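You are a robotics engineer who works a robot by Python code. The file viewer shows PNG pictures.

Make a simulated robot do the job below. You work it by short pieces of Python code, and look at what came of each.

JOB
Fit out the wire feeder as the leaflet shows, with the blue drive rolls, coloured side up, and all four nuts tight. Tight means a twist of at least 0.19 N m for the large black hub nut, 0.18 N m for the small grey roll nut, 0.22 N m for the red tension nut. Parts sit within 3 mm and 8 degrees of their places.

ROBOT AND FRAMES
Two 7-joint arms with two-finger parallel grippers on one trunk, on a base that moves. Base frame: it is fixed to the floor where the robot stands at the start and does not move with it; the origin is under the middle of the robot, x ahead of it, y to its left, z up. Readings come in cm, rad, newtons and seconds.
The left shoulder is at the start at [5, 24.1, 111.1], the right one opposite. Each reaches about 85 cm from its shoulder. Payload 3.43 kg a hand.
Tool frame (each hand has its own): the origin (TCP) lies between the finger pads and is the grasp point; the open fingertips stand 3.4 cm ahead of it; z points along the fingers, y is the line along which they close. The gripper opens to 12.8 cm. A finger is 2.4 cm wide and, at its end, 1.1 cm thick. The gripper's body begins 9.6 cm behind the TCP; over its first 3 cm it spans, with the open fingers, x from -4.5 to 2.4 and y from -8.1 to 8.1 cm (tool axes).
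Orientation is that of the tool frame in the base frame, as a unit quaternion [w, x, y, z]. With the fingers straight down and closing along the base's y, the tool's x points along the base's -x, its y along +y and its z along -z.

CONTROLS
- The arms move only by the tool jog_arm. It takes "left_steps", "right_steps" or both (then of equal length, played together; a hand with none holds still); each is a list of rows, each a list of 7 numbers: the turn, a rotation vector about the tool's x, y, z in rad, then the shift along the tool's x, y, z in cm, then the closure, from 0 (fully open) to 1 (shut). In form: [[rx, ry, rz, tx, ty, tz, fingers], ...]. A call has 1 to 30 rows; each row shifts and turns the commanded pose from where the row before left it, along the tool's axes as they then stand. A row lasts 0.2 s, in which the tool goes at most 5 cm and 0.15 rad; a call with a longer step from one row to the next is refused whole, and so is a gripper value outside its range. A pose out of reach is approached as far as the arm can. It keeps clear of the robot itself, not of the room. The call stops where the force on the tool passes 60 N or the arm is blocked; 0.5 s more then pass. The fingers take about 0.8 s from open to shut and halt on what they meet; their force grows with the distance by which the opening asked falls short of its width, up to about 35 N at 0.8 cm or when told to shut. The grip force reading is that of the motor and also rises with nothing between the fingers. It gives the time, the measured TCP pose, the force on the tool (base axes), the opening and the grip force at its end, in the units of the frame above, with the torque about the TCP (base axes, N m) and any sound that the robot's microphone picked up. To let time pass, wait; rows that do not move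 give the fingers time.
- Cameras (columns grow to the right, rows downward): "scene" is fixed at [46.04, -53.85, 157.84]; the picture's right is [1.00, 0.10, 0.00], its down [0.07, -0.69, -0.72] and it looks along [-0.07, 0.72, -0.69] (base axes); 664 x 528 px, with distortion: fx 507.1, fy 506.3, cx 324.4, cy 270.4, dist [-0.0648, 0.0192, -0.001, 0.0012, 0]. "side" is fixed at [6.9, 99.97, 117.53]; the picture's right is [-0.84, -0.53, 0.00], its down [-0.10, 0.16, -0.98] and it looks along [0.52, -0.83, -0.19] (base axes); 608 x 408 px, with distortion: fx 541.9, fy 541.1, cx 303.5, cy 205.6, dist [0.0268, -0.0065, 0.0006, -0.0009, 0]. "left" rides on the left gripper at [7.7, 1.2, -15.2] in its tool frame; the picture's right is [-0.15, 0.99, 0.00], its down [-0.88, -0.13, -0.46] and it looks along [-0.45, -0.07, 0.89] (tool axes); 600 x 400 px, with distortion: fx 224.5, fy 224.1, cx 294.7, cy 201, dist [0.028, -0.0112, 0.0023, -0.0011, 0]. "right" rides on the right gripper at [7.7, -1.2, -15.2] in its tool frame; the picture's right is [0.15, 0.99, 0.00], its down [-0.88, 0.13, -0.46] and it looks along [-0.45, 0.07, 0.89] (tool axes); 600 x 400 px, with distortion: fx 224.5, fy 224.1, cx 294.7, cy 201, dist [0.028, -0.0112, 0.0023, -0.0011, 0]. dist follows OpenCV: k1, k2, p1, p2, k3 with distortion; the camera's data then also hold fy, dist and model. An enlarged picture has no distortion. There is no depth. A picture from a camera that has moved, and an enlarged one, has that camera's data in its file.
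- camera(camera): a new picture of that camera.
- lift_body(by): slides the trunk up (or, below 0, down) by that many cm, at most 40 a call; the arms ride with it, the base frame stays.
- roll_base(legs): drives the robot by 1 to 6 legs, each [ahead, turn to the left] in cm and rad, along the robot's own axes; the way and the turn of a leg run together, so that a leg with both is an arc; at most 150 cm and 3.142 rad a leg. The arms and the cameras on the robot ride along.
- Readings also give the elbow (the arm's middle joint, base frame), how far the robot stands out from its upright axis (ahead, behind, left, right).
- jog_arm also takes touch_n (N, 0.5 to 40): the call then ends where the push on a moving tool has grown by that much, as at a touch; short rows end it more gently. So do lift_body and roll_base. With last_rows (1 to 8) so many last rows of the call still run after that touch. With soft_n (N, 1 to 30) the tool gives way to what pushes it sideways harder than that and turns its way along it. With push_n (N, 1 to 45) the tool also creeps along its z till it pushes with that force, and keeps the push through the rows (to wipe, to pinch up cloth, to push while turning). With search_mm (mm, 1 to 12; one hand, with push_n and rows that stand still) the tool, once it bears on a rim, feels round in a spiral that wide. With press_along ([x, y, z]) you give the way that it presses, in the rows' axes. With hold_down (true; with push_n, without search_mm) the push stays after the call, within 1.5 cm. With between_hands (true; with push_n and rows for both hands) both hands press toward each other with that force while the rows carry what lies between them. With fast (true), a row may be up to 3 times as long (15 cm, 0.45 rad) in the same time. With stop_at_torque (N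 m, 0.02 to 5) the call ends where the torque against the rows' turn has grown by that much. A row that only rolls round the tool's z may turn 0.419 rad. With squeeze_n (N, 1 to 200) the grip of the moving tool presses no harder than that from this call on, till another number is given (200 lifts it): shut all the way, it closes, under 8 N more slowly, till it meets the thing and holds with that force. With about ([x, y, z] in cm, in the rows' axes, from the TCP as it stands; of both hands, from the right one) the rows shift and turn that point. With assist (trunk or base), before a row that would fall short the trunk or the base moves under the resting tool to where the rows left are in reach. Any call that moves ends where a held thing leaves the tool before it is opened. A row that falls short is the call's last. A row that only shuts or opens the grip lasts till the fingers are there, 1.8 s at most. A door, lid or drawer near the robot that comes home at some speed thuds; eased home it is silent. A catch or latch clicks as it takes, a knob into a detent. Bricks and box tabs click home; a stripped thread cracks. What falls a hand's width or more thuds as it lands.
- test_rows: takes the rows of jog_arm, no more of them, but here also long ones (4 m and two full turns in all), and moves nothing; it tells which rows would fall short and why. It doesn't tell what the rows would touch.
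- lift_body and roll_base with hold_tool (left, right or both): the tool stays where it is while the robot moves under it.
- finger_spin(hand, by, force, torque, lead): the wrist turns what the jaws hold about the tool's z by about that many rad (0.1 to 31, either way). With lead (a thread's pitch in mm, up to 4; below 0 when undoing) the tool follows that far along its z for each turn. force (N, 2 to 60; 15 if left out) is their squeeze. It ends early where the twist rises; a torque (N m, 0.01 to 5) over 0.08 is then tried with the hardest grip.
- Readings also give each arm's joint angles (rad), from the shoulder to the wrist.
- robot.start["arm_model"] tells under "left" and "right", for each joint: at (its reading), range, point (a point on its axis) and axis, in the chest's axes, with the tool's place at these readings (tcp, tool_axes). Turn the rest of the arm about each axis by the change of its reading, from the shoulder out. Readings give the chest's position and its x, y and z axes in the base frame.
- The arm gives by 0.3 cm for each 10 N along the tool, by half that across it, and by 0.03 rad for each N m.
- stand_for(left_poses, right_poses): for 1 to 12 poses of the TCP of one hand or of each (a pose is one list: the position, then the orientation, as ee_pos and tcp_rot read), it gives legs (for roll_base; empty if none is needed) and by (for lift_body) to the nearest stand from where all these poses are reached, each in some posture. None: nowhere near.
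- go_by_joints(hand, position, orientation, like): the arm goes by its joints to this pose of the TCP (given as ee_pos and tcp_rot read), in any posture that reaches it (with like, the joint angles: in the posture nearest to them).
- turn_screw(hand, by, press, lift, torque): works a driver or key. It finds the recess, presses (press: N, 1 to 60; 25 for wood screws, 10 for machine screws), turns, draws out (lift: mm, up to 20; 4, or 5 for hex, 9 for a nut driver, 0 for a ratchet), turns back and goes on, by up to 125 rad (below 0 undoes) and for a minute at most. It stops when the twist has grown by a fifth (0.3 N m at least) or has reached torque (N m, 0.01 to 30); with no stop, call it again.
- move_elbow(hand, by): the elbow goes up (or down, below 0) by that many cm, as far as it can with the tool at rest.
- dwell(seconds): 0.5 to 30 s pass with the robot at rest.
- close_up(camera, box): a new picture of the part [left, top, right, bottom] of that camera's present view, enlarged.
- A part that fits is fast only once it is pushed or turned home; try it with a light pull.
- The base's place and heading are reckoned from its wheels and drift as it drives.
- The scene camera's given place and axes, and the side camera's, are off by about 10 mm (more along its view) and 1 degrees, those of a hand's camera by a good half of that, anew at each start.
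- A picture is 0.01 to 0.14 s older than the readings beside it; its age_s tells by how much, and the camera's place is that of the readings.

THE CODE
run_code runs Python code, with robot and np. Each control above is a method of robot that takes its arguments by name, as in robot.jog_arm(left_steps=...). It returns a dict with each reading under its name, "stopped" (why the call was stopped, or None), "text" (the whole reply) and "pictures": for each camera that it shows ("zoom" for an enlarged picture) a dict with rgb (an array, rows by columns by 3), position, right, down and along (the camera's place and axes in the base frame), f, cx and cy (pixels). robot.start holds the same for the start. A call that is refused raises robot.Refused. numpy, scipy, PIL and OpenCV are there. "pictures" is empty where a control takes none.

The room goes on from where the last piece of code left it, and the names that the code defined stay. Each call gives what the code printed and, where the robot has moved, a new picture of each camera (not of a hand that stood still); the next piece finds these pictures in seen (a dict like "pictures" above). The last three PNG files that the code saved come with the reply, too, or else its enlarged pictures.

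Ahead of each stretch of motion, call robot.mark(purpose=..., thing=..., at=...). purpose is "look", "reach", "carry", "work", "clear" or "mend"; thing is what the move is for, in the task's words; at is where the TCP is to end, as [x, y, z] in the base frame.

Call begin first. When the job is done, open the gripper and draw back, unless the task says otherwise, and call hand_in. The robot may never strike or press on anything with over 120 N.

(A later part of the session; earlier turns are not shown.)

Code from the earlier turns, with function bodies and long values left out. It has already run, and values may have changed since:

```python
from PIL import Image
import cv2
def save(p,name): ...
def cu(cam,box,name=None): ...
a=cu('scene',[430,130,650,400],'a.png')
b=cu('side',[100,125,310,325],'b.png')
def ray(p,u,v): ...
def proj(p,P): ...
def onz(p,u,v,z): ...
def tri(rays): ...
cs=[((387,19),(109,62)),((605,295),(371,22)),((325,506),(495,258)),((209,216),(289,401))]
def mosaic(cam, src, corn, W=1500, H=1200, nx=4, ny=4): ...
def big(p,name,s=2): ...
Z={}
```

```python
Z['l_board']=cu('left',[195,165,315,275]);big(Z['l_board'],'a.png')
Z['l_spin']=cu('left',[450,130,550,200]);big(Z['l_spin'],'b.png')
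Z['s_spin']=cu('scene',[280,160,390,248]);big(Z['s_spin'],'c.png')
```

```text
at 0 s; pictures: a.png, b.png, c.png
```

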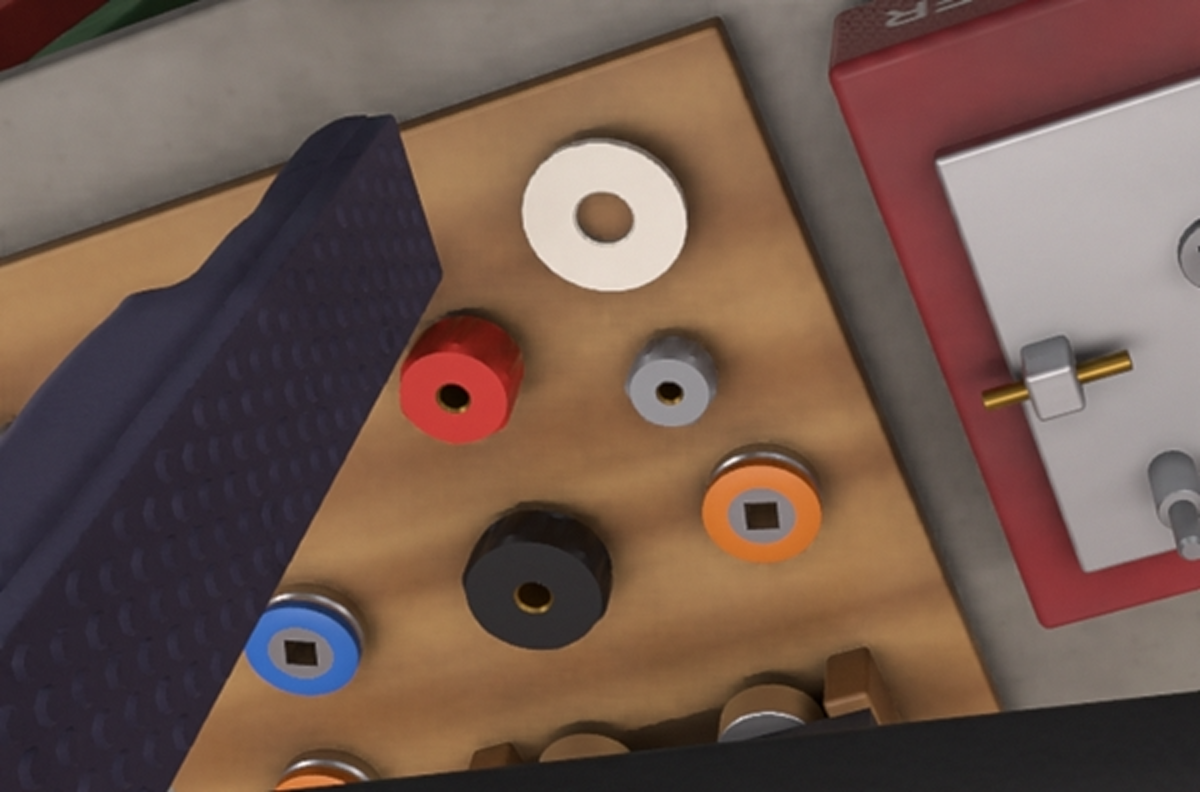

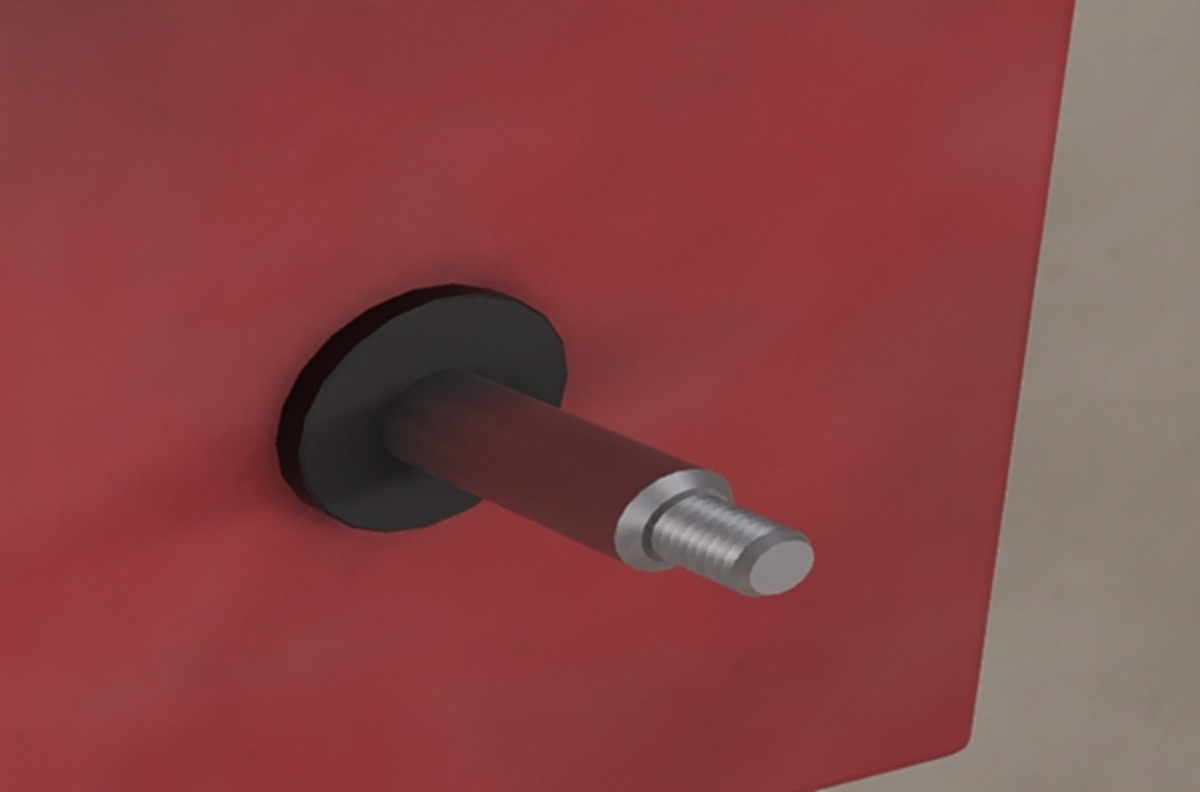

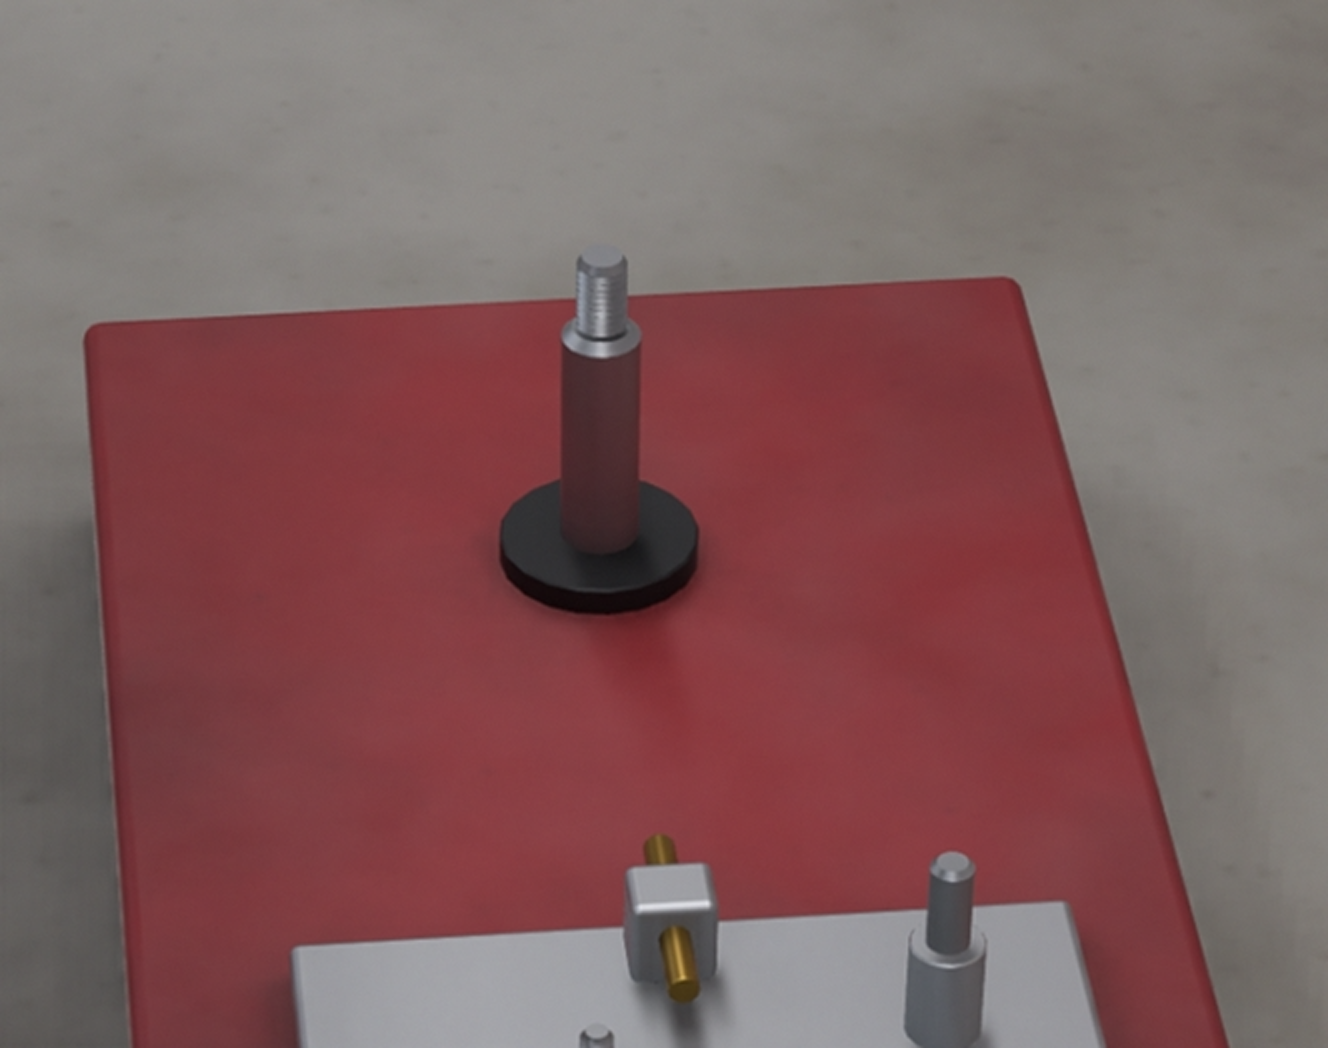

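```python
Z['s_spool']=cu('scene',[405,155,515,243]);big(Z['s_spool'],'a.png')
Z['d_spool']=cu('side',[30,303,140,380]);big(Z['d_spool'],'b.png')
Z['d_spin']=cu('side',[275,285,380,357]);big(Z['d_spin'],'c.png')
print(robot.start['arm_model'])
```

```text
{'left': {'at': [2.06525, 0.60685, -1.22592, 2.04587, -0.8875, 1.8881, -1.51425], 'range': [[-1.15192, 2.96706], [-0.40143, 2.56563], [-2.56563, 2.56563], [0.03491, 2.51327], [-2.86234, 2.86234], [-2.00713, 2.00713], [-3.00197, 3.00197]], 'point': [[5.0, 17.68, 0.0], [5.0, 24.12, 0.0], [11.72, 29.42, 3.63], [28.04, 40.25, 13.19], [29.1, 31.45, 17.39], [28.01, 12.11, 23.77], [28.01, 12.1, 18.27]], 'axis': [[0.0, -1.0, 0.0], [-0.4746, 0.0, 0.8802], [-0.723, -0.5703, -0.3899], [0.6164, -0.2777, -0.7368], [0.0533, 0.9483, -0.3128], [0.9984, -0.0562, -0.0003], [0.0004, 0.0008, 1.0]], 'slides': [False, False, False, False, False, False, False], 'tcp': [28.0, 12.09, 0.17], 'tool_axes': [[-1.0, -0.0003, 0.0004], [-0.0003, 1.0, -0.0008], [-0.0004, -0.0008, -1.0]]}, 'right': {'at': [1.81776, 0.5428, -1.01421, 2.10679, -0.98978, 2.00992, -1.38213], 'range': [[-1.15192, 2.96706], [-0.40143, 2.56563], [-2.56563, 2.56563], [0.03491, 2.51327], [-2.86234, 2.86234], [-2.00713, 2.00713], [-3.00197, 3.00197]], 'point': [[5.0, -17.67, 0.0], [5.0, -24.11, 0.0], [12.72, -28.92, 1.95], [31.33, -38.67, 7.73], [31.44, -30.29, 12.81], [27.98, -12.15, 21.49], [27.98, -12.15, 15.99]], 'axis': [[0.0, -1.0, 0.0], [0.2444, 0.0, -0.9697], [0.8303, -0.5165, 0.2093], [-0.4721, -0.4524, 0.7566], [-0.1694, 0.8888, 0.4258], [-0.9823, -0.1874, 0.0004], [-0.0005, 0.0006, -1.0]], 'slides': [False, False, False, False, False, False, False], 'tcp': [27.97, -12.14, -2.11], 'tool_axes': [[-1.0, 0.0001, 0.0005], [0.0001, 1.0, 0.0006], [-0.0005, 0.0006, -1.0]]}}
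at 0 s; pictures: a.png, b.png, c.png
```

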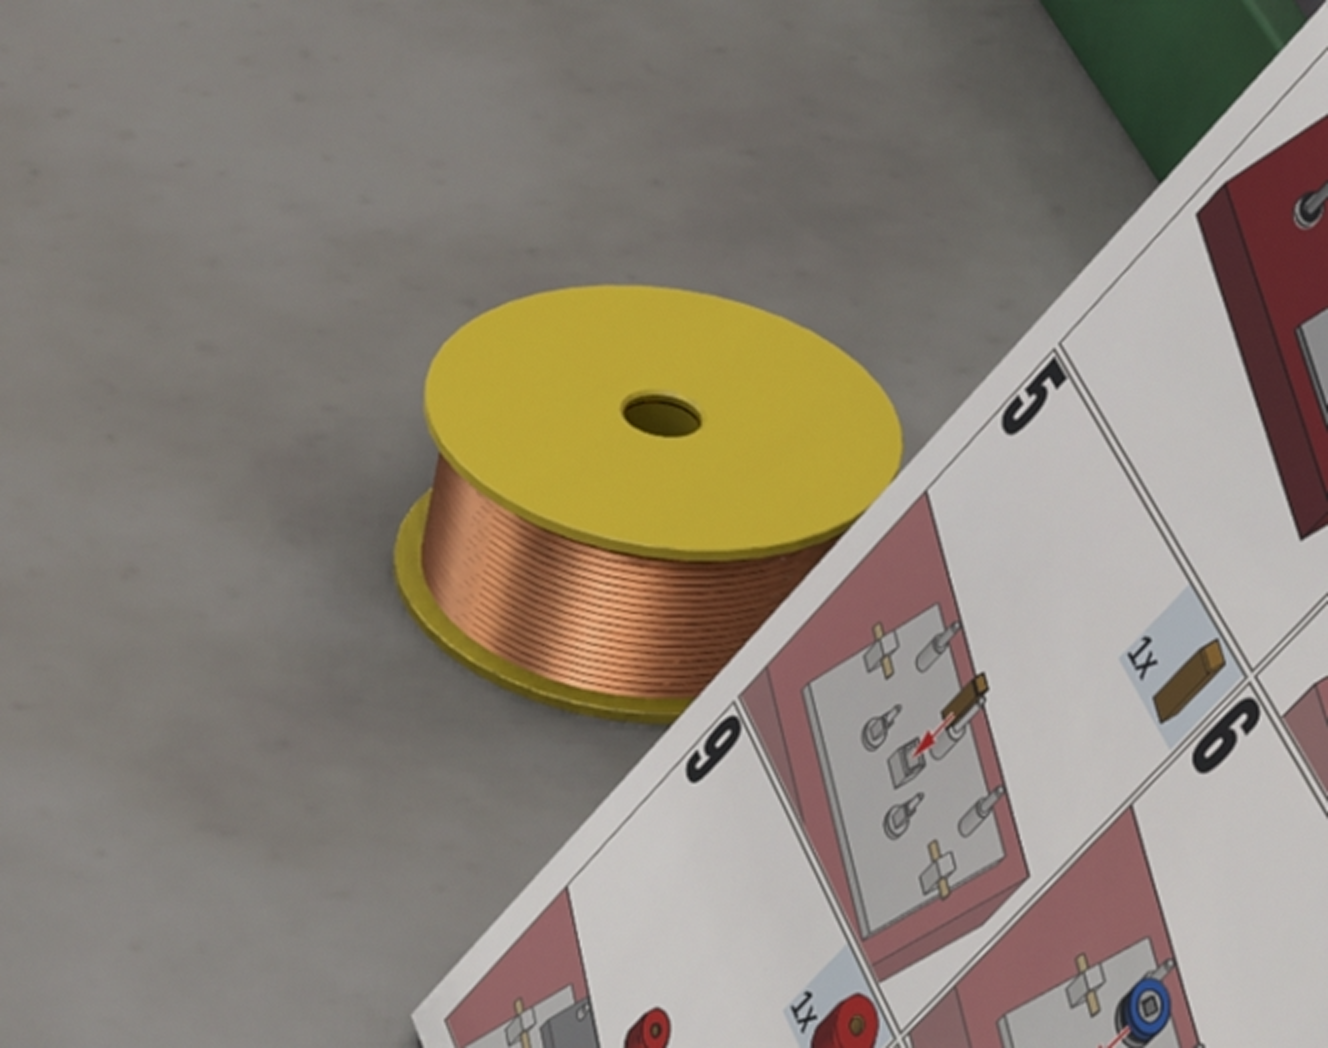

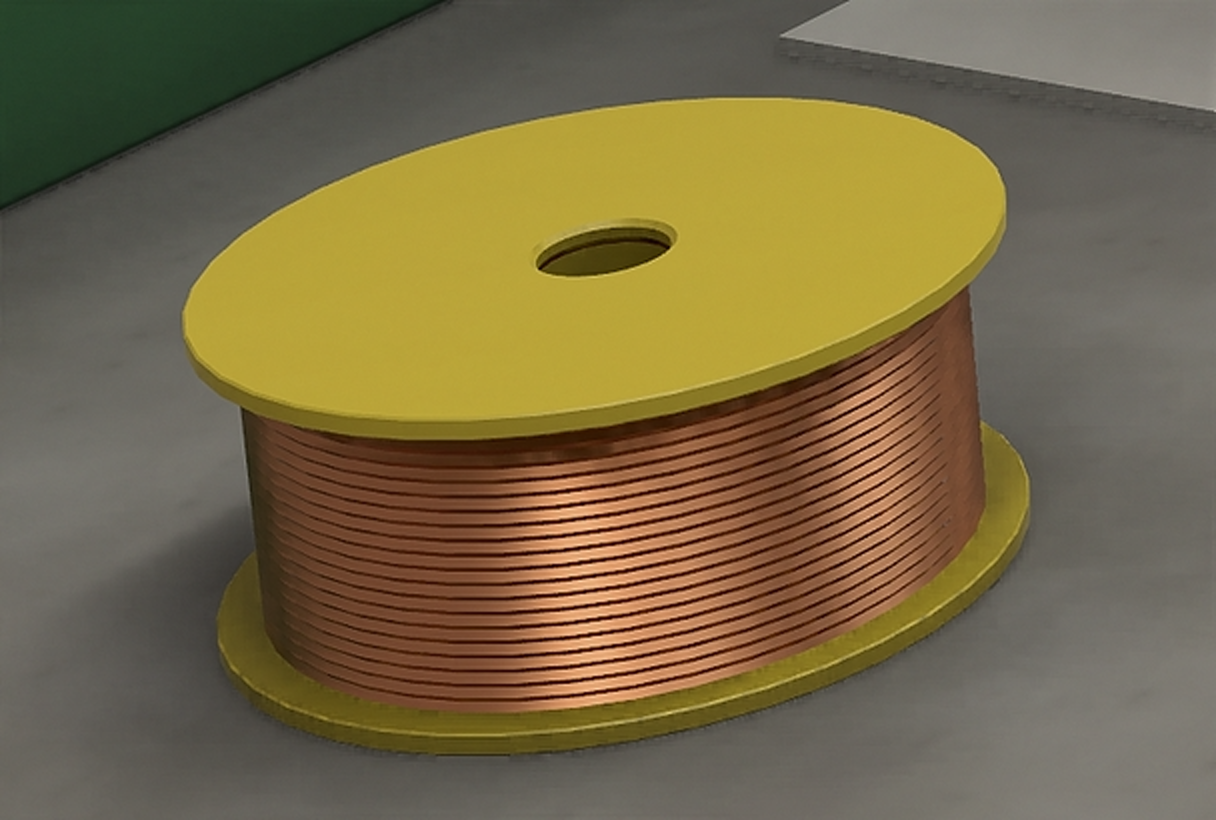

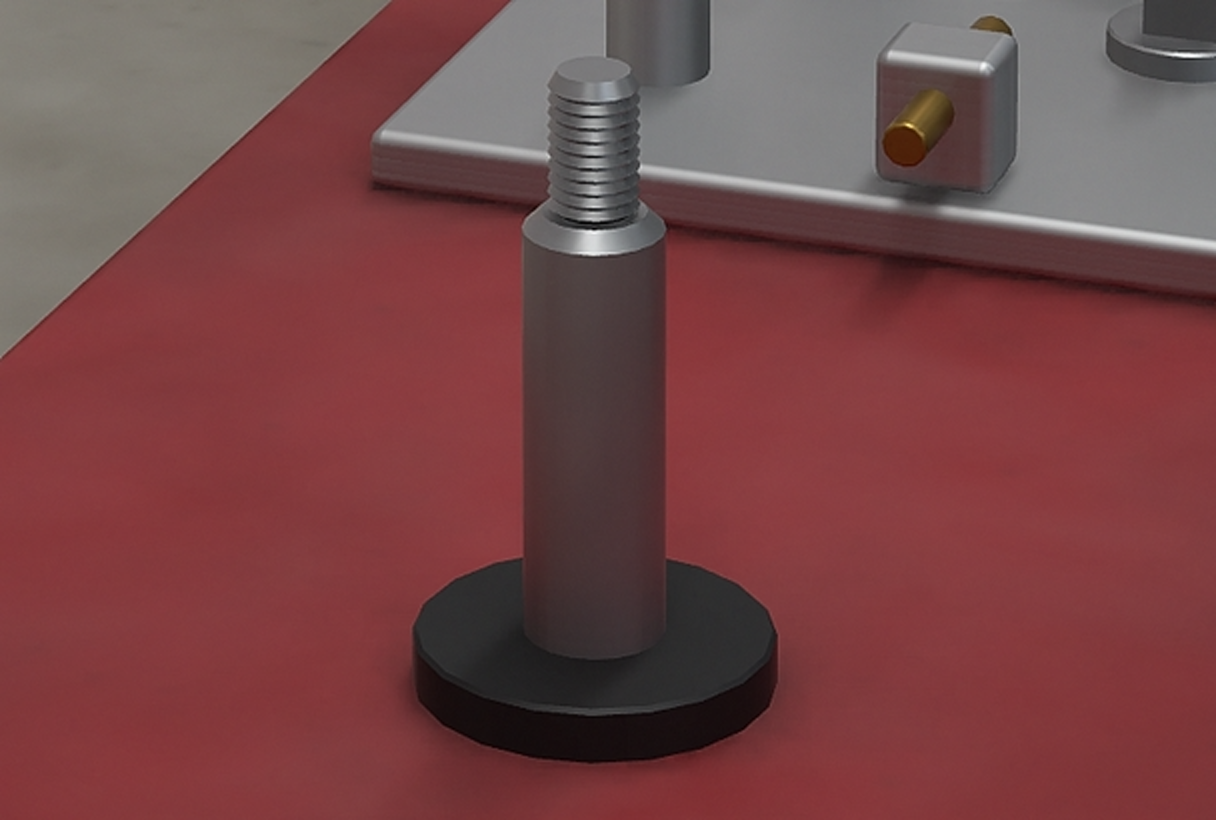

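```python
from scipy.spatial.transform import Rotation as Rot, Slerp
from scipy.optimize import least_squares
OBS={
's_plate':dict(studL=(454,244),studR=(497,520),pinL=(810,75),pinR=(926,583),studC=(834,272)),
'd_plate':dict(studL=(684,391),studR=(771,280),pinL=(277,356),pinR=(481,164),studC=(417,205),spin=(226,559),hL=(176,177),hC=(287,111),hR=(343,47),rivL=(321,151),rivR=(406,80),or2=(567,76),blue2=(794,126),black=(722,186),red=(1040,213),greyA=(891,308),greyB=(1191,96)),
's_b1':dict(washer=(245,319),greyA=(634,292),or1=(977,236),red=(524,603),black=(1081,641),brass=(288,685)),
's_b2':dict(hL=(773,92),hC=(846,427),hR=(1008,795),rivL=(659,249),rivR=(775,628)),
's_b3':dict(blue1=(323,288),blue2=(1081,367),greyB=(424,765)),
'd_board':dict(or2=(168,250),blue2=(458,313),black=(366,391),red=(772,425),greyA=(581,546),greyB=(964,276),washer=(915,610),brass=(982,367)),
'r_board':dict(greyB=(203,277),blue1=(446,244),blue2=(401,525),or2=(330,691),black=(686,528),red=(728,317),greyA=(927,362),or1=(940,501),washer=(950,175),brass=(670,227),rivL=(843,761)),
'r_plate':dict(studR=(451,420),studL=(847,406),pinL=(917,706)),
'l_plate':dict(studR=(521,387),studC=(782,633),pinR=(463,710)),
'l_board':dict(washer=(605,217),red=(453,398),greyA=(669,392),or1=(762,515),black=(533,597),blue2=(301,653)),
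'l_spin':dict(spin=(781,567)),'s_spin':dict(spin=(602,256)),'d_spin':dict(spin=(593,70)),
's_spool':dict(spool=(662,413)),'d_spool':dict(spool=(605,247)),
}
Z['s_leaf']=a;Z['d_leaf']=b
OBS['s_leaf']={f'lc{i}':(c[0][0]*2,c[0][1]*2) for i,c in enumerate(cs)}
OBS['d_leaf']={f'lc{i}':(c[1][0]*2,c[1][1]*2) for i,c in enumerate(cs)}
CAMS={'s':'scene','d':'side','l':'left','r':'right'}
CAL={k:np.zeros(6) for k in CAMS}
def Rc(p):
    R=np.stack([p['right'],p['down'],p['along']],1); U,_,V=np.linalg.svd(R); return U@V
def corr(p,c):
    R=Rc(p); q=dict(p); R2=R@Rot.from_rotvec(c[:3]).as_matrix()
    q['position']=np.array(p['position'])+R@c[3:]; q['right'],q['down'],q['along']=R2.T; return q
def C(k): return corr(Z[k],CAL[k[0]])
def b2z(uv): return (np.array(uv,float)+.5)/2-.5
def pp(p,P):
    P=np.atleast_2d(P)-p['position']; z=P@p['along']
    return np.stack([P@p['right']/z*p['f']+p['cx'],P@p['down']/z*p['f']+p['cy']],1),z
PT={}
EQZ=[('studL','studR'),('pinL','pinR'),('blue1','blue2'),('blue1','or1'),('blue1','or2'),('greyA','greyB'),('hL','hC'),('hL','hR'),('rivL','rivR'),('lc0','lc1'),('lc2','lc3')]
def BA(extra=None,verbose=True):
    global CAL,PT
    names=sorted({n for o in OBS.values() for n in o})
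    names=[n for n in names if sum(n in o for o in OBS.values())>1]
    x0=np.concatenate([CAL[k] for k in CAMS]+[PT[n] if n in PT else tri([ray(Z[k],*b2z(o[n])) for k,o in OBS.items() if n in o])[0] for n in names])
    def un(x): return {k:x[6*i:6*i+6] for i,k in enumerate(CAMS)},{n:x[24+3*i:27+3*i] for i,n in enumerate(names)}
    def res(x,rep=False):
        cal,pt=un(x);r=[]
        for k,o in OBS.items():
            p=corr(Z[k],cal[k[0]]);ns=[n for n in o if n in pt]
            if not ns: continue
            uv,z=pp(p,np.array([pt[n] for n in ns]))
            e=(uv-b2z([o[n] for n in ns]))*z[:,None]/p['f']
            r+=list((e/(0.2 if 'leaf' in k else 0.025)).ravel())
            if rep: print(k,{n:round(float(np.linalg.norm(v))*10,1) for n,v in zip(ns,e)})
        for k in CAMS:
            s=1 if k in 'sd' else .55
            r+=list(cal[k][:3]/(0.012*s))+list(cal[k][3:]/(np.array([.6,.6,1.0])*s))
        for m,n in EQZ: r.append((pt[m][2]-pt[n][2])/(0.2 if m[:2]=='lc' else 0.01))
        if extra: r+=list(extra(cal,pt))
        return np.array(r)
    s=least_squares(res,x0)
    CAL,PT=un(s.x)
    if verbose:
        res(s.x,True)
        for k in CAL: print(k,np.degrees(CAL[k][:3]),CAL[k][3:])
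        for n in PT: print(n,PT[n])
BA()
```

```text
s_plate {'studL': 0.1, 'studR': 0.1, 'pinL': 0.1, 'pinR': 0.2, 'studC': 0.1}
d_plate {'studL': 0.2, 'studR': 0.2, 'pinL': 0.1, 'pinR': 0.1, 'studC': 0.1, 'spin': 0.2, 'hL': 0.1, 'hC': 0.0, 'hR': 0.0, 'rivL': 0.1, 'rivR': 0.1, 'or2': 0.2, 'blue2': 0.2, 'black': 0.0, 'red': 0.1, 'greyA': 0.1, 'greyB': 0.1}
s_b1 {'washer': 0.4, 'greyA': 0.2, 'or1': 0.0, 'red': 0.1, 'black': 0.1, 'brass': 0.1}
s_b2 {'hL': 0.0, 'hC': 0.0, 'hR': 0.1, 'rivL': 0.2, 'rivR': 0.0}
s_b3 {'blue1': 0.1, 'blue2': 0.1, 'greyB': 0.1}
d_board {'or2': 0.1, 'blue2': 0.1, 'black': 0.1, 'red': 0.0, 'greyA': 0.0, 'greyB': 0.1, 'washer': 0.2, 'brass': 0.1}
r_board {'greyB': 0.2, 'blue1': 0.1, 'blue2': 0.1, 'or2': 0.3, 'black': 0.1, 'red': 0.1, 'greyA': 0.1, 'or1': 0.2, 'washer': 0.5, 'brass': 0.1, 'rivL': 0.3}
r_plate {'studR': 0.3, 'studL': 0.2, 'pinL': 0.1}
l_plate {'studR': 0.1, 'studC': 0.1, 'pinR': 0.1}
l_board {'washer': 0.2, 'red': 0.1, 'greyA': 0.1, 'or1': 0.2, 'black': 0.1, 'blue2': 0.2}
l_spin {'spin': 0.1}
s_spin {'spin': 0.1}
d_spin {'spin': 0.1}
s_spool {'spool': 0.0}
d_spool {'spool': 0.0}
s_leaf {'lc0': 0.2, 'lc1': 0.7, 'lc2': 1.0, 'lc3': 0.4}
d_leaf {'lc0': 0.3, 'lc1': 0.7, 'lc2': 1.0, 'lc3': 0.5}
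s [ 0.618  0.052 -0.099] [ 0.05  -0.192 -0.166]
d [-0.521 -0.033  0.574] [ 0.474 -0.189 -0.508]
l [ 0.025 -0.398 -0.238] [-0.089  0.009 -0.606]
r [ 0.119 -0.706  0.196] [0.051 0.073 1.101]
black [51.836 -3.522 85.062]
blue1 [ 43.259 -12.125  84.26 ]
blue2 [ 53.679 -12.288  84.258]
brass [40.607 -6.291 86.47 ]
greyA [44.994  2.405 84.658]
greyB [ 45.151 -18.936  84.657]
hC [62.21  -0.09  86.369]
hL [61.572  6.475 86.369]
hR [64.041 -6.421 86.368]
lc0 [ 79.28   43.002 108.355]
lc1 [ 86.733   1.244 108.361]
lc2 [71.998 -1.214 82.111]
lc3 [64.376 40.34  82.117]
or1 [50.237  4.323 84.26 ]
or2 [ 61.098 -13.882  84.261]
pinL [45.533 30.107 91.299]
pinR [48.014 17.21  91.3  ]
red [43.796 -3.922 85.477]
rivL [59.512  3.027 86.455]
rivR [60.85  -3.93  86.457]
spin [37.956 45.062 93.809]
spool [70.153 56.462 86.216]
studC [46.184 23.547 92.335]
studL [39.571 25.89  90.453]
studR [40.905 18.933 90.452]
washer [39.074  1.63  84.218]
at 0 s; pictures: none, as the robot has not moved
```

```python
Z['s_fr']=cu('scene',[175,225,285,313]);big(Z['s_fr'],'a.png')
Z['s_fl']=cu('scene',[190,150,300,238]);big(Z['s_fl'],'b.png')
Z['r_f1']=cu('right',[150,140,250,206]);Z['r_f2']=cu('right',[340,165,440,231])
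Z['l_f1']=cu('left',[170,165,270,231]);Z['l_f2']=cu('left',[340,145,440,211])
im=np.vstack([np.hstack([Z['r_f1']['rgb'],Z['r_f2']['rgb']]),np.hstack([Z['l_f1']['rgb'],Z['l_f2']['rgb']])])
print(im.shape)
Image.fromarray((255*(im/255.)**0.6).astype(np.uint8)).save('c.png')
```

```text
(792, 1200, 3)
at 0 s; pictures: a.png, b.png, c.png
```

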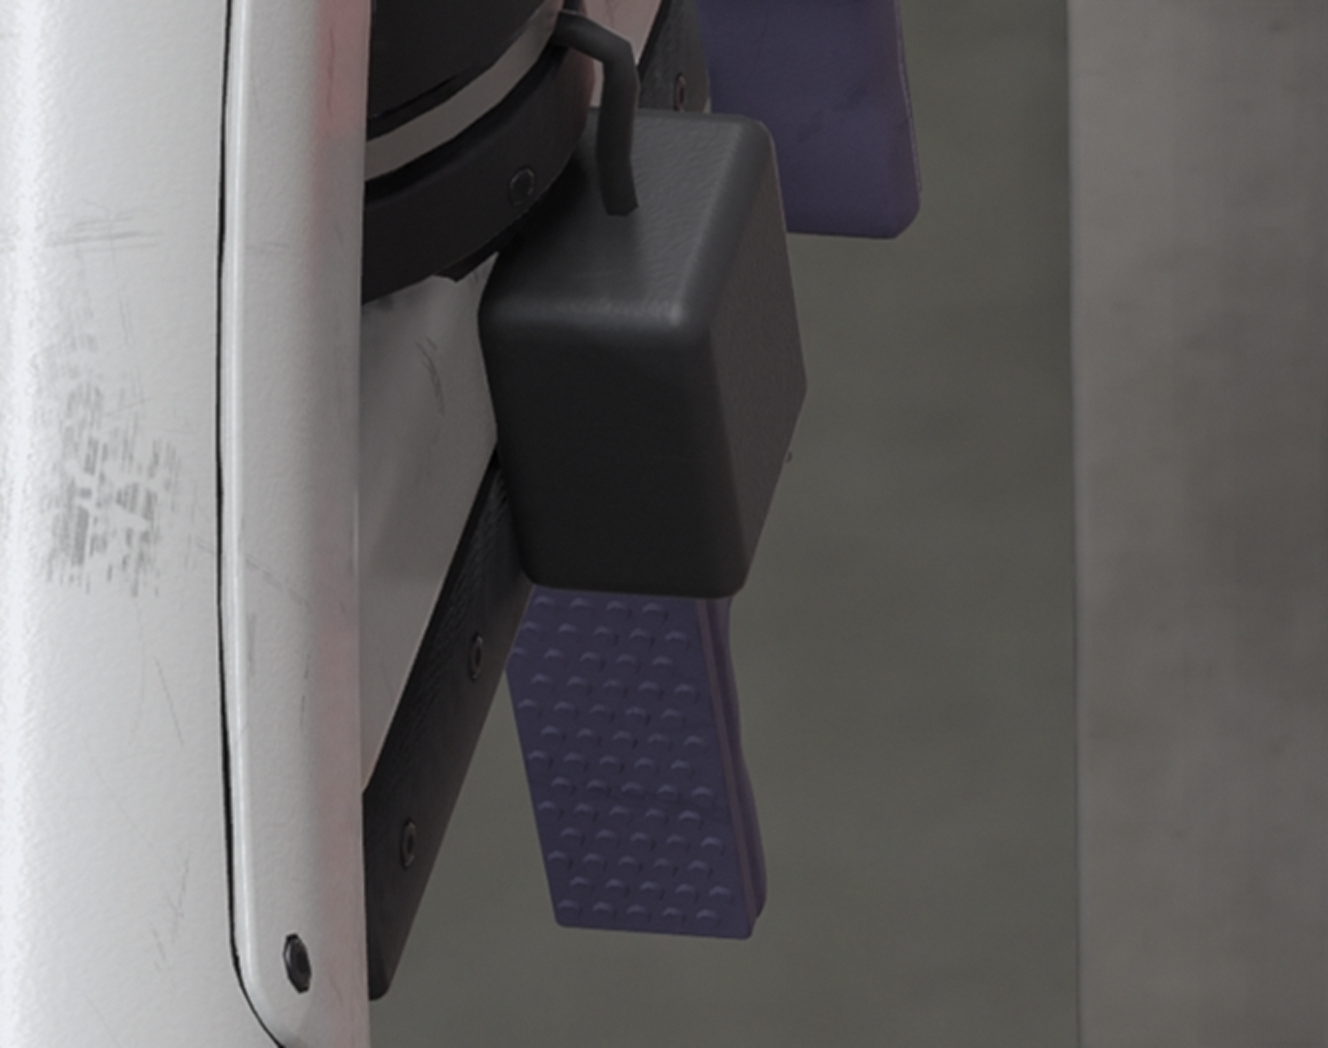

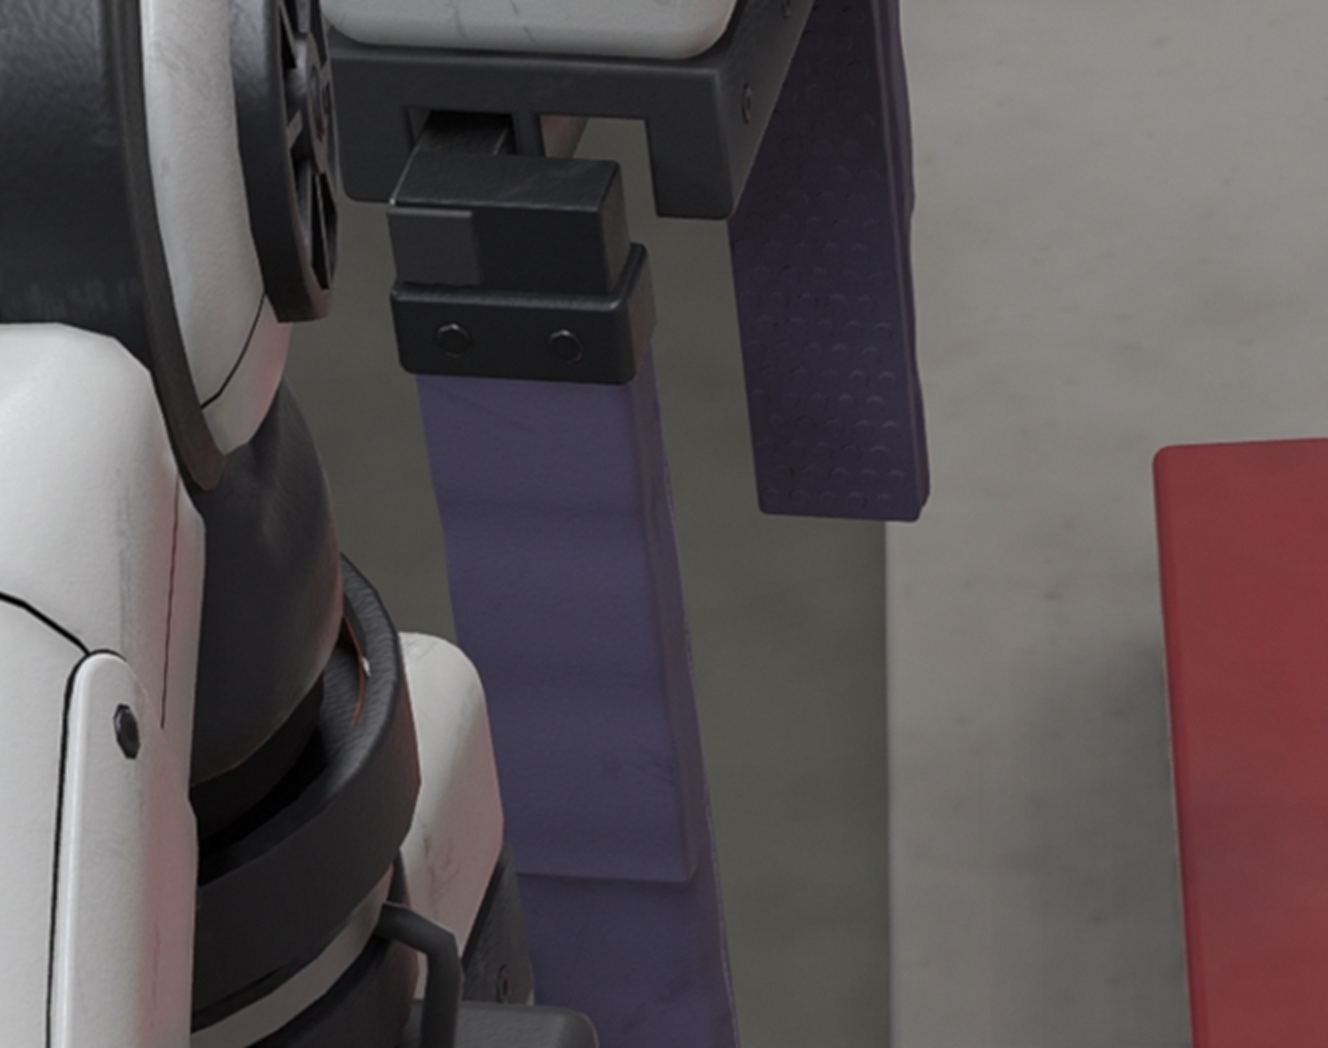

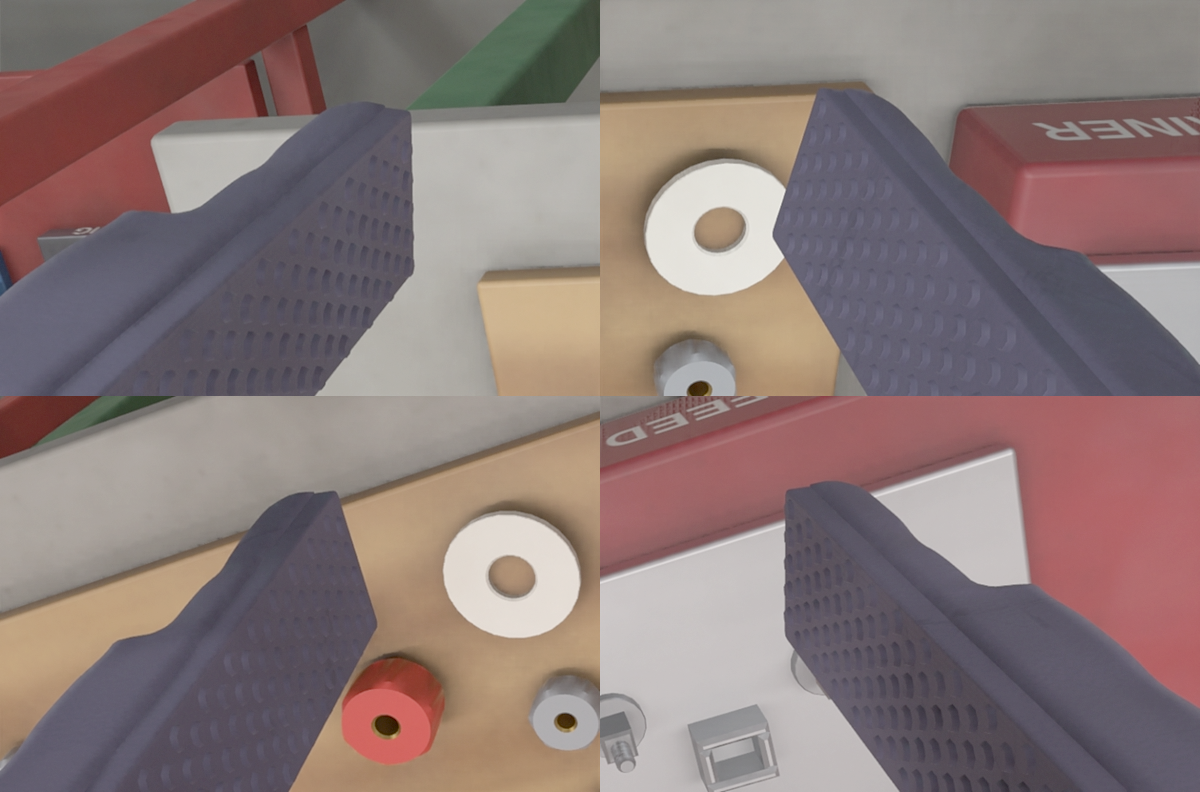

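```python
def Rq(q): return Rot.from_quat([q[1],q[2],q[3],q[0]]).as_matrix()
def pose(r,h): return np.array(r[h+'_ee_pos'],float),Rq(r[h+'_tcp_rot'])
S0=robot.start
print(S0['left_ee_pos'],S0['left_tcp_rot'],S0['right_tcp_rot'])
# finger obs: (view, hand, state, sx, sy, uv(zoom px))
FO=[('r_f1','right',S0,1,-1,(410.5,110)),('r_f1','right',S0,-1,-1,(413.5,271)),('r_f2','right',S0,1,1,(220,88)),('r_f2','right',S0,-1,1,(172,236)),
('l_f1','left',S0,1,-1,(336,95)),('l_f1','left',S0,-1,-1,(377,230)),('l_f2','left',S0,1,1,(186,93)),('l_f2','left',S0,-1,1,(185,241)),
('s_fr','right',S0,1,1,b2z((557,926))),('s_fr','right',S0,-1,1,b2z((751,940))),('s_fl','left',S0,1,1,b2z((760,514))),('s_fl','left',S0,-1,1,b2z((919,522)))]
for h in ['left','right']:
    p,R=pose(S0,h);c=S0['pictures'][h];print(h,R.T@(c['position']-p),'\n',R.T@Rc(c))
FW=1.2;FZ=3.4
def fing(cal,pt,rep=False):
    r=[]
    for k,h,st,sx,sy,uv in FO:
        p0,R=pose(st,h);P=p0+R@np.array([sx*FW,sy*st[h+'_gripper_width']/2,FZ])
        p=corr(Z[k],cal[k[0]]);q,z=pp(p,P);e=(q[0]-uv)*z[0]/p['f']
        r+=list(e/(0.025 if k[0] in 'lr' else 0.06))
        if rep: print(k,sx,sy,e*10)
    return r
BA(fing);fing(CAL,PT,True);
print(np.linalg.norm(PT['pinL']-PT['pinR']))
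```

```text
[28.04, 12.14, 111.36] [0.0, 0.0, 1.0, 0.0] [0.0, 0.0, 1.0, 0.0]
left [  7.75   1.05 -15.21] 
 [[-0.145 -0.881 -0.45 ]
 [ 0.989 -0.129 -0.067]
 [ 0.001 -0.455  0.89 ]]
right [  7.8   -1.3  -15.15] 
 [[ 0.147 -0.881 -0.451]
 [ 0.989  0.131  0.067]
 [ 0.    -0.456  0.89 ]]
s_plate {'studL': 0.1, 'studR': 0.0, 'pinL': 0.1, 'pinR': 0.2, 'studC': 0.2}
d_plate {'studL': 0.2, 'studR': 0.2, 'pinL': 0.1, 'pinR': 0.2, 'studC': 0.1, 'spin': 0.2, 'hL': 0.0, 'hC': 0.1, 'hR': 0.1, 'rivL': 0.1, 'rivR': 0.1, 'or2': 0.2, 'blue2': 0.2, 'black': 0.1, 'red': 0.1, 'greyA': 0.1, 'greyB': 0.2}
s_b1 {'washer': 0.3, 'greyA': 0.2, 'or1': 0.1, 'red': 0.2, 'black': 0.1, 'brass': 0.0}
s_b2 {'hL': 0.0, 'hC': 0.1, 'hR': 0.0, 'rivL': 0.2, 'rivR': 0.0}
s_b3 {'blue1': 0.2, 'blue2': 0.2, 'greyB': 0.3}
d_board {'or2': 0.0, 'blue2': 0.1, 'black': 0.1, 'red': 0.0, 'greyA': 0.0, 'greyB': 0.1, 'washer': 0.2, 'brass': 0.1}
r_board {'greyB': 0.2, 'blue1': 0.2, 'blue2': 0.1, 'or2': 0.3, 'black': 0.1, 'red': 0.1, 'greyA': 0.1, 'or1': 0.2, 'washer': 0.6, 'brass': 0.0, 'rivL': 0.3}
r_plate {'studR': 0.2, 'studL': 0.2, 'pinL': 0.1}
l_plate {'studR': 0.2, 'studC': 0.2, 'pinR': 0.1}
l_board {'washer': 0.4, 'red': 0.1, 'greyA': 0.0, 'or1': 0.1, 'black': 0.1, 'blue2': 0.1}
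l_spin {'spin': 0.1}
s_spin {'spin': 0.1}
d_spin {'spin': 0.1}
s_spool {'spool': 0.1}
d_spool {'spool': 0.1}
s_leaf {'lc0': 0.2, 'lc1': 1.0, 'lc2': 1.1, 'lc3': 0.4}
d_leaf {'lc0': 0.2, 'lc1': 1.0, 'lc2': 1.1, 'lc3': 0.4}
s [ 0.499  0.305 -0.061] [-0.259 -0.439  0.403]
d [-0.558  0.078  0.626] [ 0.371 -0.394  0.287]
l [-0.144 -0.419 -0.024] [-0.096  0.074 -0.244]
r [-0.038 -0.654  0.348] [0.143 0.117 1.42 ]
black [51.816 -3.467 85.267]
blue1 [ 43.275 -11.977  84.469]
blue2 [ 53.619 -12.157  84.466]
brass [40.66  -6.194 86.667]
greyA [45.047  2.42  84.864]
greyB [ 45.135 -18.726  84.861]
hC [62.128 -0.083 86.569]
hL [61.515  6.428 86.57 ]
hR [63.929 -6.367 86.569]
lc0 [ 79.163  42.632 108.425]
lc1 [ 86.455   1.217 108.43 ]
lc2 [71.861 -1.23  82.34 ]
lc3 [64.424 39.985 82.345]
or1 [50.26  4.31 84.47]
or2 [ 60.977 -13.743  84.47 ]
pinL [45.656 29.881 91.468]
pinR [48.077 17.077 91.468]
red [43.835 -3.844 85.677]
rivL [59.456  3.013 86.654]
rivR [60.766 -3.888 86.655]
spin [38.203 44.669 93.941]
spool [70.212 55.973 86.411]
studC [46.282 23.354 92.495]
studL [39.729 25.699 90.622]
studR [41.032 18.796 90.621]
washer [39.174  1.667 84.426]
r_f1 1 -1 [ 0.118 -0.18 ]
r_f1 -1 -1 [0.081 0.442]
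r_f2 1 1 [-0.023 -0.434]
r_f2 -1 1 [-0.244  0.204]
l_f1 1 -1 [ 0.068 -0.422]
l_f1 -1 -1 [0.388 0.188]
l_f2 1 1 [-0.253 -0.149]
l_f2 -1 1 [-0.196  0.428]
s_fr 1 1 [-0.899  0.312]
s_fr -1 1 [-0.468  0.325]
s_fl 1 1 [-0.124 -1.172]
s_fl -1 1 [ 0.247 -0.998]
13.030518089377123
at 0 s; pictures: none, as the robot has not moved
```

```python
def rz(k,n,uv):
    o,d=ray(C(k),*b2z(uv));c=(PT[n] if isinstance(n,str) else np.array(n))[:2]
    t=(c-o[:2])@d[:2]/(d[:2]@d[:2]);P=o+t*d
    return np.array([np.linalg.norm(P[:2]-c),P[2]])
def M(lab,k,n,*uvs): print(lab,*[rz(k,n,u) for u in uvs])
M('thread','d_spin','spin',(547,90),(640,90),(594,102),(594,222))
M('shoulder','d_spin','spin',(523,232),(666,232),(550,205))
M('shaftbase','d_spin','spin',(525,635),(665,635))
M('disc','d_spin','spin',(414,635),(777,635),(416,685),(776,685))
M('spool','d_spool','spool',(183,318),(1005,195),(218,630),(1029,490),(531,262),(678,232),(255,520),(978,400))
M('washer','s_b1','washer',(88,322),(403,316),(185,320),(305,318),(191,322),(300,322))
M('black','d_board','black',(246,400),(489,408),(246,468),(488,476),(333,391),(400,391))
M('red','d_board','red',(678,440),(865,445),(678,525),(863,532),(720,560),(744,425),(801,425))
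M('greyB','d_board','greyB',(896,290),(1033,295),(896,328),(1032,334),(923,352),(1000,355),(943,276),(986,276))
M('blue2','d_board','blue2',(364,313),(552,318),(550,380))
M('or2','d_board','or2',(79,250),(258,253),(256,316))
M('studL','d_plate','studL',(667,400),(701,400),(684,453),(620,533),(744,535),(621,548),(743,550))
M('studC','d_plate','studC',(397,215),(438,215),(369,348),(464,350),(369,447),(463,449))
M('pinL','d_plate','pinL',(255,366),(300,366),(239,456),(316,458),(240,557),(316,559))
def onzk(k,uv,z): return onz(C(k),*b2z(uv),z)
def T(*kv): return tri([ray(C(k),*b2z(uv)) for k,uv in kv])
print('socket corners')
print(T(('s_plate',(517,404)),('r_plate',(629,394)),('l_plate',(741,322))))
print(T(('s_plate',(638,398)),('d_plate',(557,424)),('d_board',(156,692)),('l_plate',(759,404))))
print(T(('s_plate',(653,486)),('l_plate',(651,434)),('r_plate',(477,485))))
print(T(('s_plate',(530,492)),('l_plate',(630,353)),('r_plate',(505,397))))
print('socket base',T(('s_plate',(531,548)),('l_plate',(616,324)),('r_plate',(465,360))))
for n,k,cn in [('blue1','s_b3',[(290,248),(368,259),(357,329),(279,317)]),('blue2','s_b3',[(1051,323),(1128,345),(1111,413),(1034,390)]),('brass','s_b1',[(249,652),(321,647),(329,719),(254,724)])]:
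    q=np.array([onzk(k,u,PT[n][2]) for u in cn]);e=np.roll(q,-1,0)-q
    print(n,q.mean(0),np.linalg.norm(e,axis=1),np.degrees(np.arctan2(e[:,1],e[:,0]))%90)
q=np.array([onzk('s_b1',u,PT['brass'][2]-.1) for u in [(243,650),(327,645),(336,728),(247,733)]]);e=np.roll(q,-1,0)-q;print(q.mean(0),np.linalg.norm(e,axis=1),np.degrees(np.arctan2(e[:,1],e[:,0]))%90)
print('holder base',T(('s_b1',(216,912)),('r_board',(615,131))))
print('holder top',T(('s_b1',(213,880)),('r_board',(616,145))))
print('board corner',T(('l_board',(718,24)),('d_board',(1110,808))))
```

```text
thread [ 0.484 93.711] [ 0.519 93.716] [ 0.023 93.575] [ 0.02  92.198]
shoulder [ 0.75  92.082] [ 0.8   92.091] [ 0.456 92.392]
shaftbase [ 0.748 87.367] [ 0.792 87.381]
disc [ 1.971 87.381] [ 2.021 87.418] [ 1.953 86.786] [ 2.012 86.825]
spool [ 5.016 86.53 ] [ 4.977 86.358] [ 5.025 82.227] [ 4.97  82.094] [ 0.908 86.384] [ 0.893 86.465] [ 4.458 83.605] [ 4.419 83.486]
washer [ 2.366 84.607] [ 2.42  84.615] [ 0.894 84.496] [ 0.931 84.491] [ 0.804 84.44 ] [ 0.854 84.391]
black [ 2.29  85.019] [ 2.334 85.013] [ 2.269 83.655] [ 2.347 83.656] [ 0.633 85.241] [ 0.641 85.283]
red [ 1.701 85.304] [ 1.695 85.392] [ 1.653 83.653] [ 1.718 83.713] [ 0.863 83.011] [ 0.508 85.652] [ 0.526 85.707]
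greyB [ 1.374 84.488] [ 1.39  84.538] [ 1.344 83.67 ] [ 1.404 83.702] [ 0.777 83.182] [ 0.779 83.21 ] [ 0.435 84.839] [ 0.431 84.888]
blue2 [ 1.91  84.413] [ 1.915 84.44 ] [ 1.908 83.116]
or2 [ 1.897 84.437] [ 1.92  84.448] [ 1.9   83.049]
studL [ 0.279 90.439] [ 0.321 90.461] [ 0.039 89.458] [ 1.072 87.91 ] [ 1.128 87.965] [ 1.05  87.627] [ 1.116 87.681]
studC [ 0.379 92.283] [ 0.392 92.293] [ 0.895 89.65 ] [ 0.902 89.64 ] [ 0.887 87.674] [ 0.9   87.667]
pinL [ 0.392 91.286] [ 0.403 91.291] [ 0.678 89.611] [ 0.689 89.584] [ 0.663 87.715] [ 0.692 87.689]
socket corners
(array([41.047, 23.491, 88.995]), [0.02, 0.03, 0.04])
(array([43.075, 23.901, 88.908]), [0.03, 0.04, 0.02, 0.04])
(array([43.478, 21.66 , 88.977]), [0.0, 0.0, 0.01])
(array([41.443, 21.251, 88.996]), [0.03, 0.04, 0.05])
socket base (array([41.464, 21.278, 87.715]), [0.01, 0.0, 0.01])
blue1 [ 43.268 -11.987  84.469] [1.087 1.063 1.079 1.05 ] [86.591 86.304 85.889 86.746]
blue2 [ 53.616 -12.191  84.466] [1.068 1.054 1.062 1.043] [77.611 76.496 77.    76.85 ]
brass [40.66  -6.197 86.667] [1.015 1.183 1.046 1.178] [10.112 10.964  9.876  9.452]
[40.659 -6.186 86.567] [1.185 1.364 1.24  1.357] [ 9.449 10.791  9.175  8.46 ]
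holder base (array([39.767, -7.632, 83.037]), [0.01, 0.01])
holder top (array([39.749, -7.668, 83.946]), [0.03, 0.03])
board corner (array([34.333,  5.883, 83.04 ]), [0.0, 0.0])
at 0 s; pictures: none, as the robot has not moved
```

```python
RD=np.diag([-1.,1,-1])
def Rz(d): return Rot.from_euler('z',d,degrees=True).as_matrix()
def Rt(yaw,tilt=0): return Rz(yaw)@RD@Rot.from_euler('y',tilt,degrees=True).as_matrix()  # tilt>0: fingers lean toward tool +x
def qR(R):
    x,y,z,w=Rot.from_matrix(R).as_quat();return [w,x,y,z]
def clo(w): return float(np.clip(1-w/12.8,0,1))
CMD={h:[*pose(S0,h),0.0] for h in ['left','right']}
CMD['left'][0]=np.array([28.0,12.1,111.32]);CMD['right'][0]=np.array([27.97,-12.13,109.0])
def torows(p,R,seq):
    rows=[]
    for p2,R2,g in seq:
        rows.append([*map(float,Rot.from_matrix(R.T@R2).as_rotvec()),*map(float,R.T@(np.array(p2)-p)),float(g)]);p,R=np.array(p2,float),R2
    return rows
def path(h,wps,v=4.0,w=0.135,blend=4.0,acc=1.6):
    p0,R0,g0=CMD[h];P=[np.array(p0,float)];Rs=[R0];G=[g0]
    for p,R,g in wps:
        P.append(np.array(p,float));Rs.append(Rs[-1] if R is None else R);G.append(G[-1] if g is None else g)
    n=len(P)-1
    L=[max(np.linalg.norm(P[i+1]-P[i]),Rot.from_matrix(Rs[i].T@Rs[i+1]).magnitude()/w*v,1e-3) for i in range(n)]
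    S=np.concatenate([[0],np.cumsum(L)]);sl=Slerp(S,Rot.from_matrix(np.array(Rs)));P=np.array(P)
    lin=lambda s:np.array([np.interp(s,S,P[:,k]) for k in range(3)])
    def pos(s):
        for i in range(1,n):
            b=min(blend,L[i-1]*.5,L[i]*.5)
            if abs(s-S[i])<b:
                t=(s-S[i]+b)/(2*b);return (1-t)**2*lin(S[i]-b)+2*t*(1-t)*P[i]+t*t*lin(S[i]+b)
        return lin(s)
    D=S[-1];vp=min(v,np.sqrt(D*acc));ta=vp/acc;Tt=D/vp+ta;N=max(1,int(np.ceil(Tt)))
    def sof(t): return .5*acc*t*t if t<ta else (D-.5*acc*(Tt-t)**2 if t>Tt-ta else .5*acc*ta*ta+vp*(t-ta))
    ss=[min(D,sof(Tt*(i+1)/N)) for i in range(N)]
    return [(pos(s),sl(s).as_matrix(),float(np.interp(s,S,G))) for s in ss]
def test(h,wps):
    rows=torows(CMD[h][0],CMD[h][1],[(p,R,0) for p,R in wps])
    return robot.test_rows(**{h+'_steps':rows})['text']
def up(n,z): return np.array([*(PT[n] if isinstance(n,str) else n)[:2],z])
print(test('left',[(up('washer',92),Rt(45)),(up('washer',87.2),Rt(45)),(up('washer',100),Rt(45)),(up('spin',100),Rt(100)),(up('spin',90.5),Rt(100))]))
for t in [0,25,30,35,40]:
  for yaw,tt in [(26,-t),(206,t)]:
    R=Rt(yaw,tt);tip=PT['spool']-1.0*R[:,2]
    print(yaw,tt,test('left',[(up('spin',100),Rt(100)),(tip+[0,0,8],R),(tip,R),(tip+[0,0,14],R),(up('spin',99.5)-R[:,2],R),(up('spin',92.3)-R[:,2],R)]))
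print(robot.stand_for(left_poses=[[*up('spool',86.5),*qR(Rt(100))],[*up('spin',99),*qR(Rt(100))]])['text'])
sc=corr(S0['pictures']['scene'],CAL['s'])
print(onz(sc,268,500,81.85),onz(sc,263,200,81.85))
```

```text
every row is in reach
26 0 left hand would fall short: row 2, 3, 4, 5 (row 2: the arm is stretched; short by 12.3 cm and 0.471 rad; another posture of the arm reaches the last pose; with assist the robot looks for a place from which the rows are in reach)
206 0 left hand would fall short: row 2, 3, 4, 5 (row 2: the arm is stretched; short by 12.5 cm and 0.663 rad; another posture of the arm reaches the last pose; with assist the robot looks for a place from which the rows are in reach)
26 -25 left hand would fall short: row 2, 3, 4 (row 2: joint 7 at its end (1 is at the shoulder); short by 1.8 cm and 0.07 rad; another posture of the arm reaches the last pose; with assist the robot looks for a place from which the rows are in reach)
206 25 left hand would fall short: row 2, 3, 4 (row 2: the arm is stretched; short by 1.7 cm and 0.087 rad; another posture of the arm reaches the last pose; with assist the robot looks for a place from which the rows are in reach)
26 -30 every row is in reach
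206 30 every row is in reach
26 -35 every row is in reach
206 35 every row is in reach
26 -40 every row is in reach
206 40 every row is in reach
legs: [[0.0, 1.107], [16.77, 0.0], [0.0, -1.368]]
by: 0.0
[ 34.803 -23.107  81.85 ] [20.32  52.849 81.85 ]
at 0 s; pictures: scene, side
```

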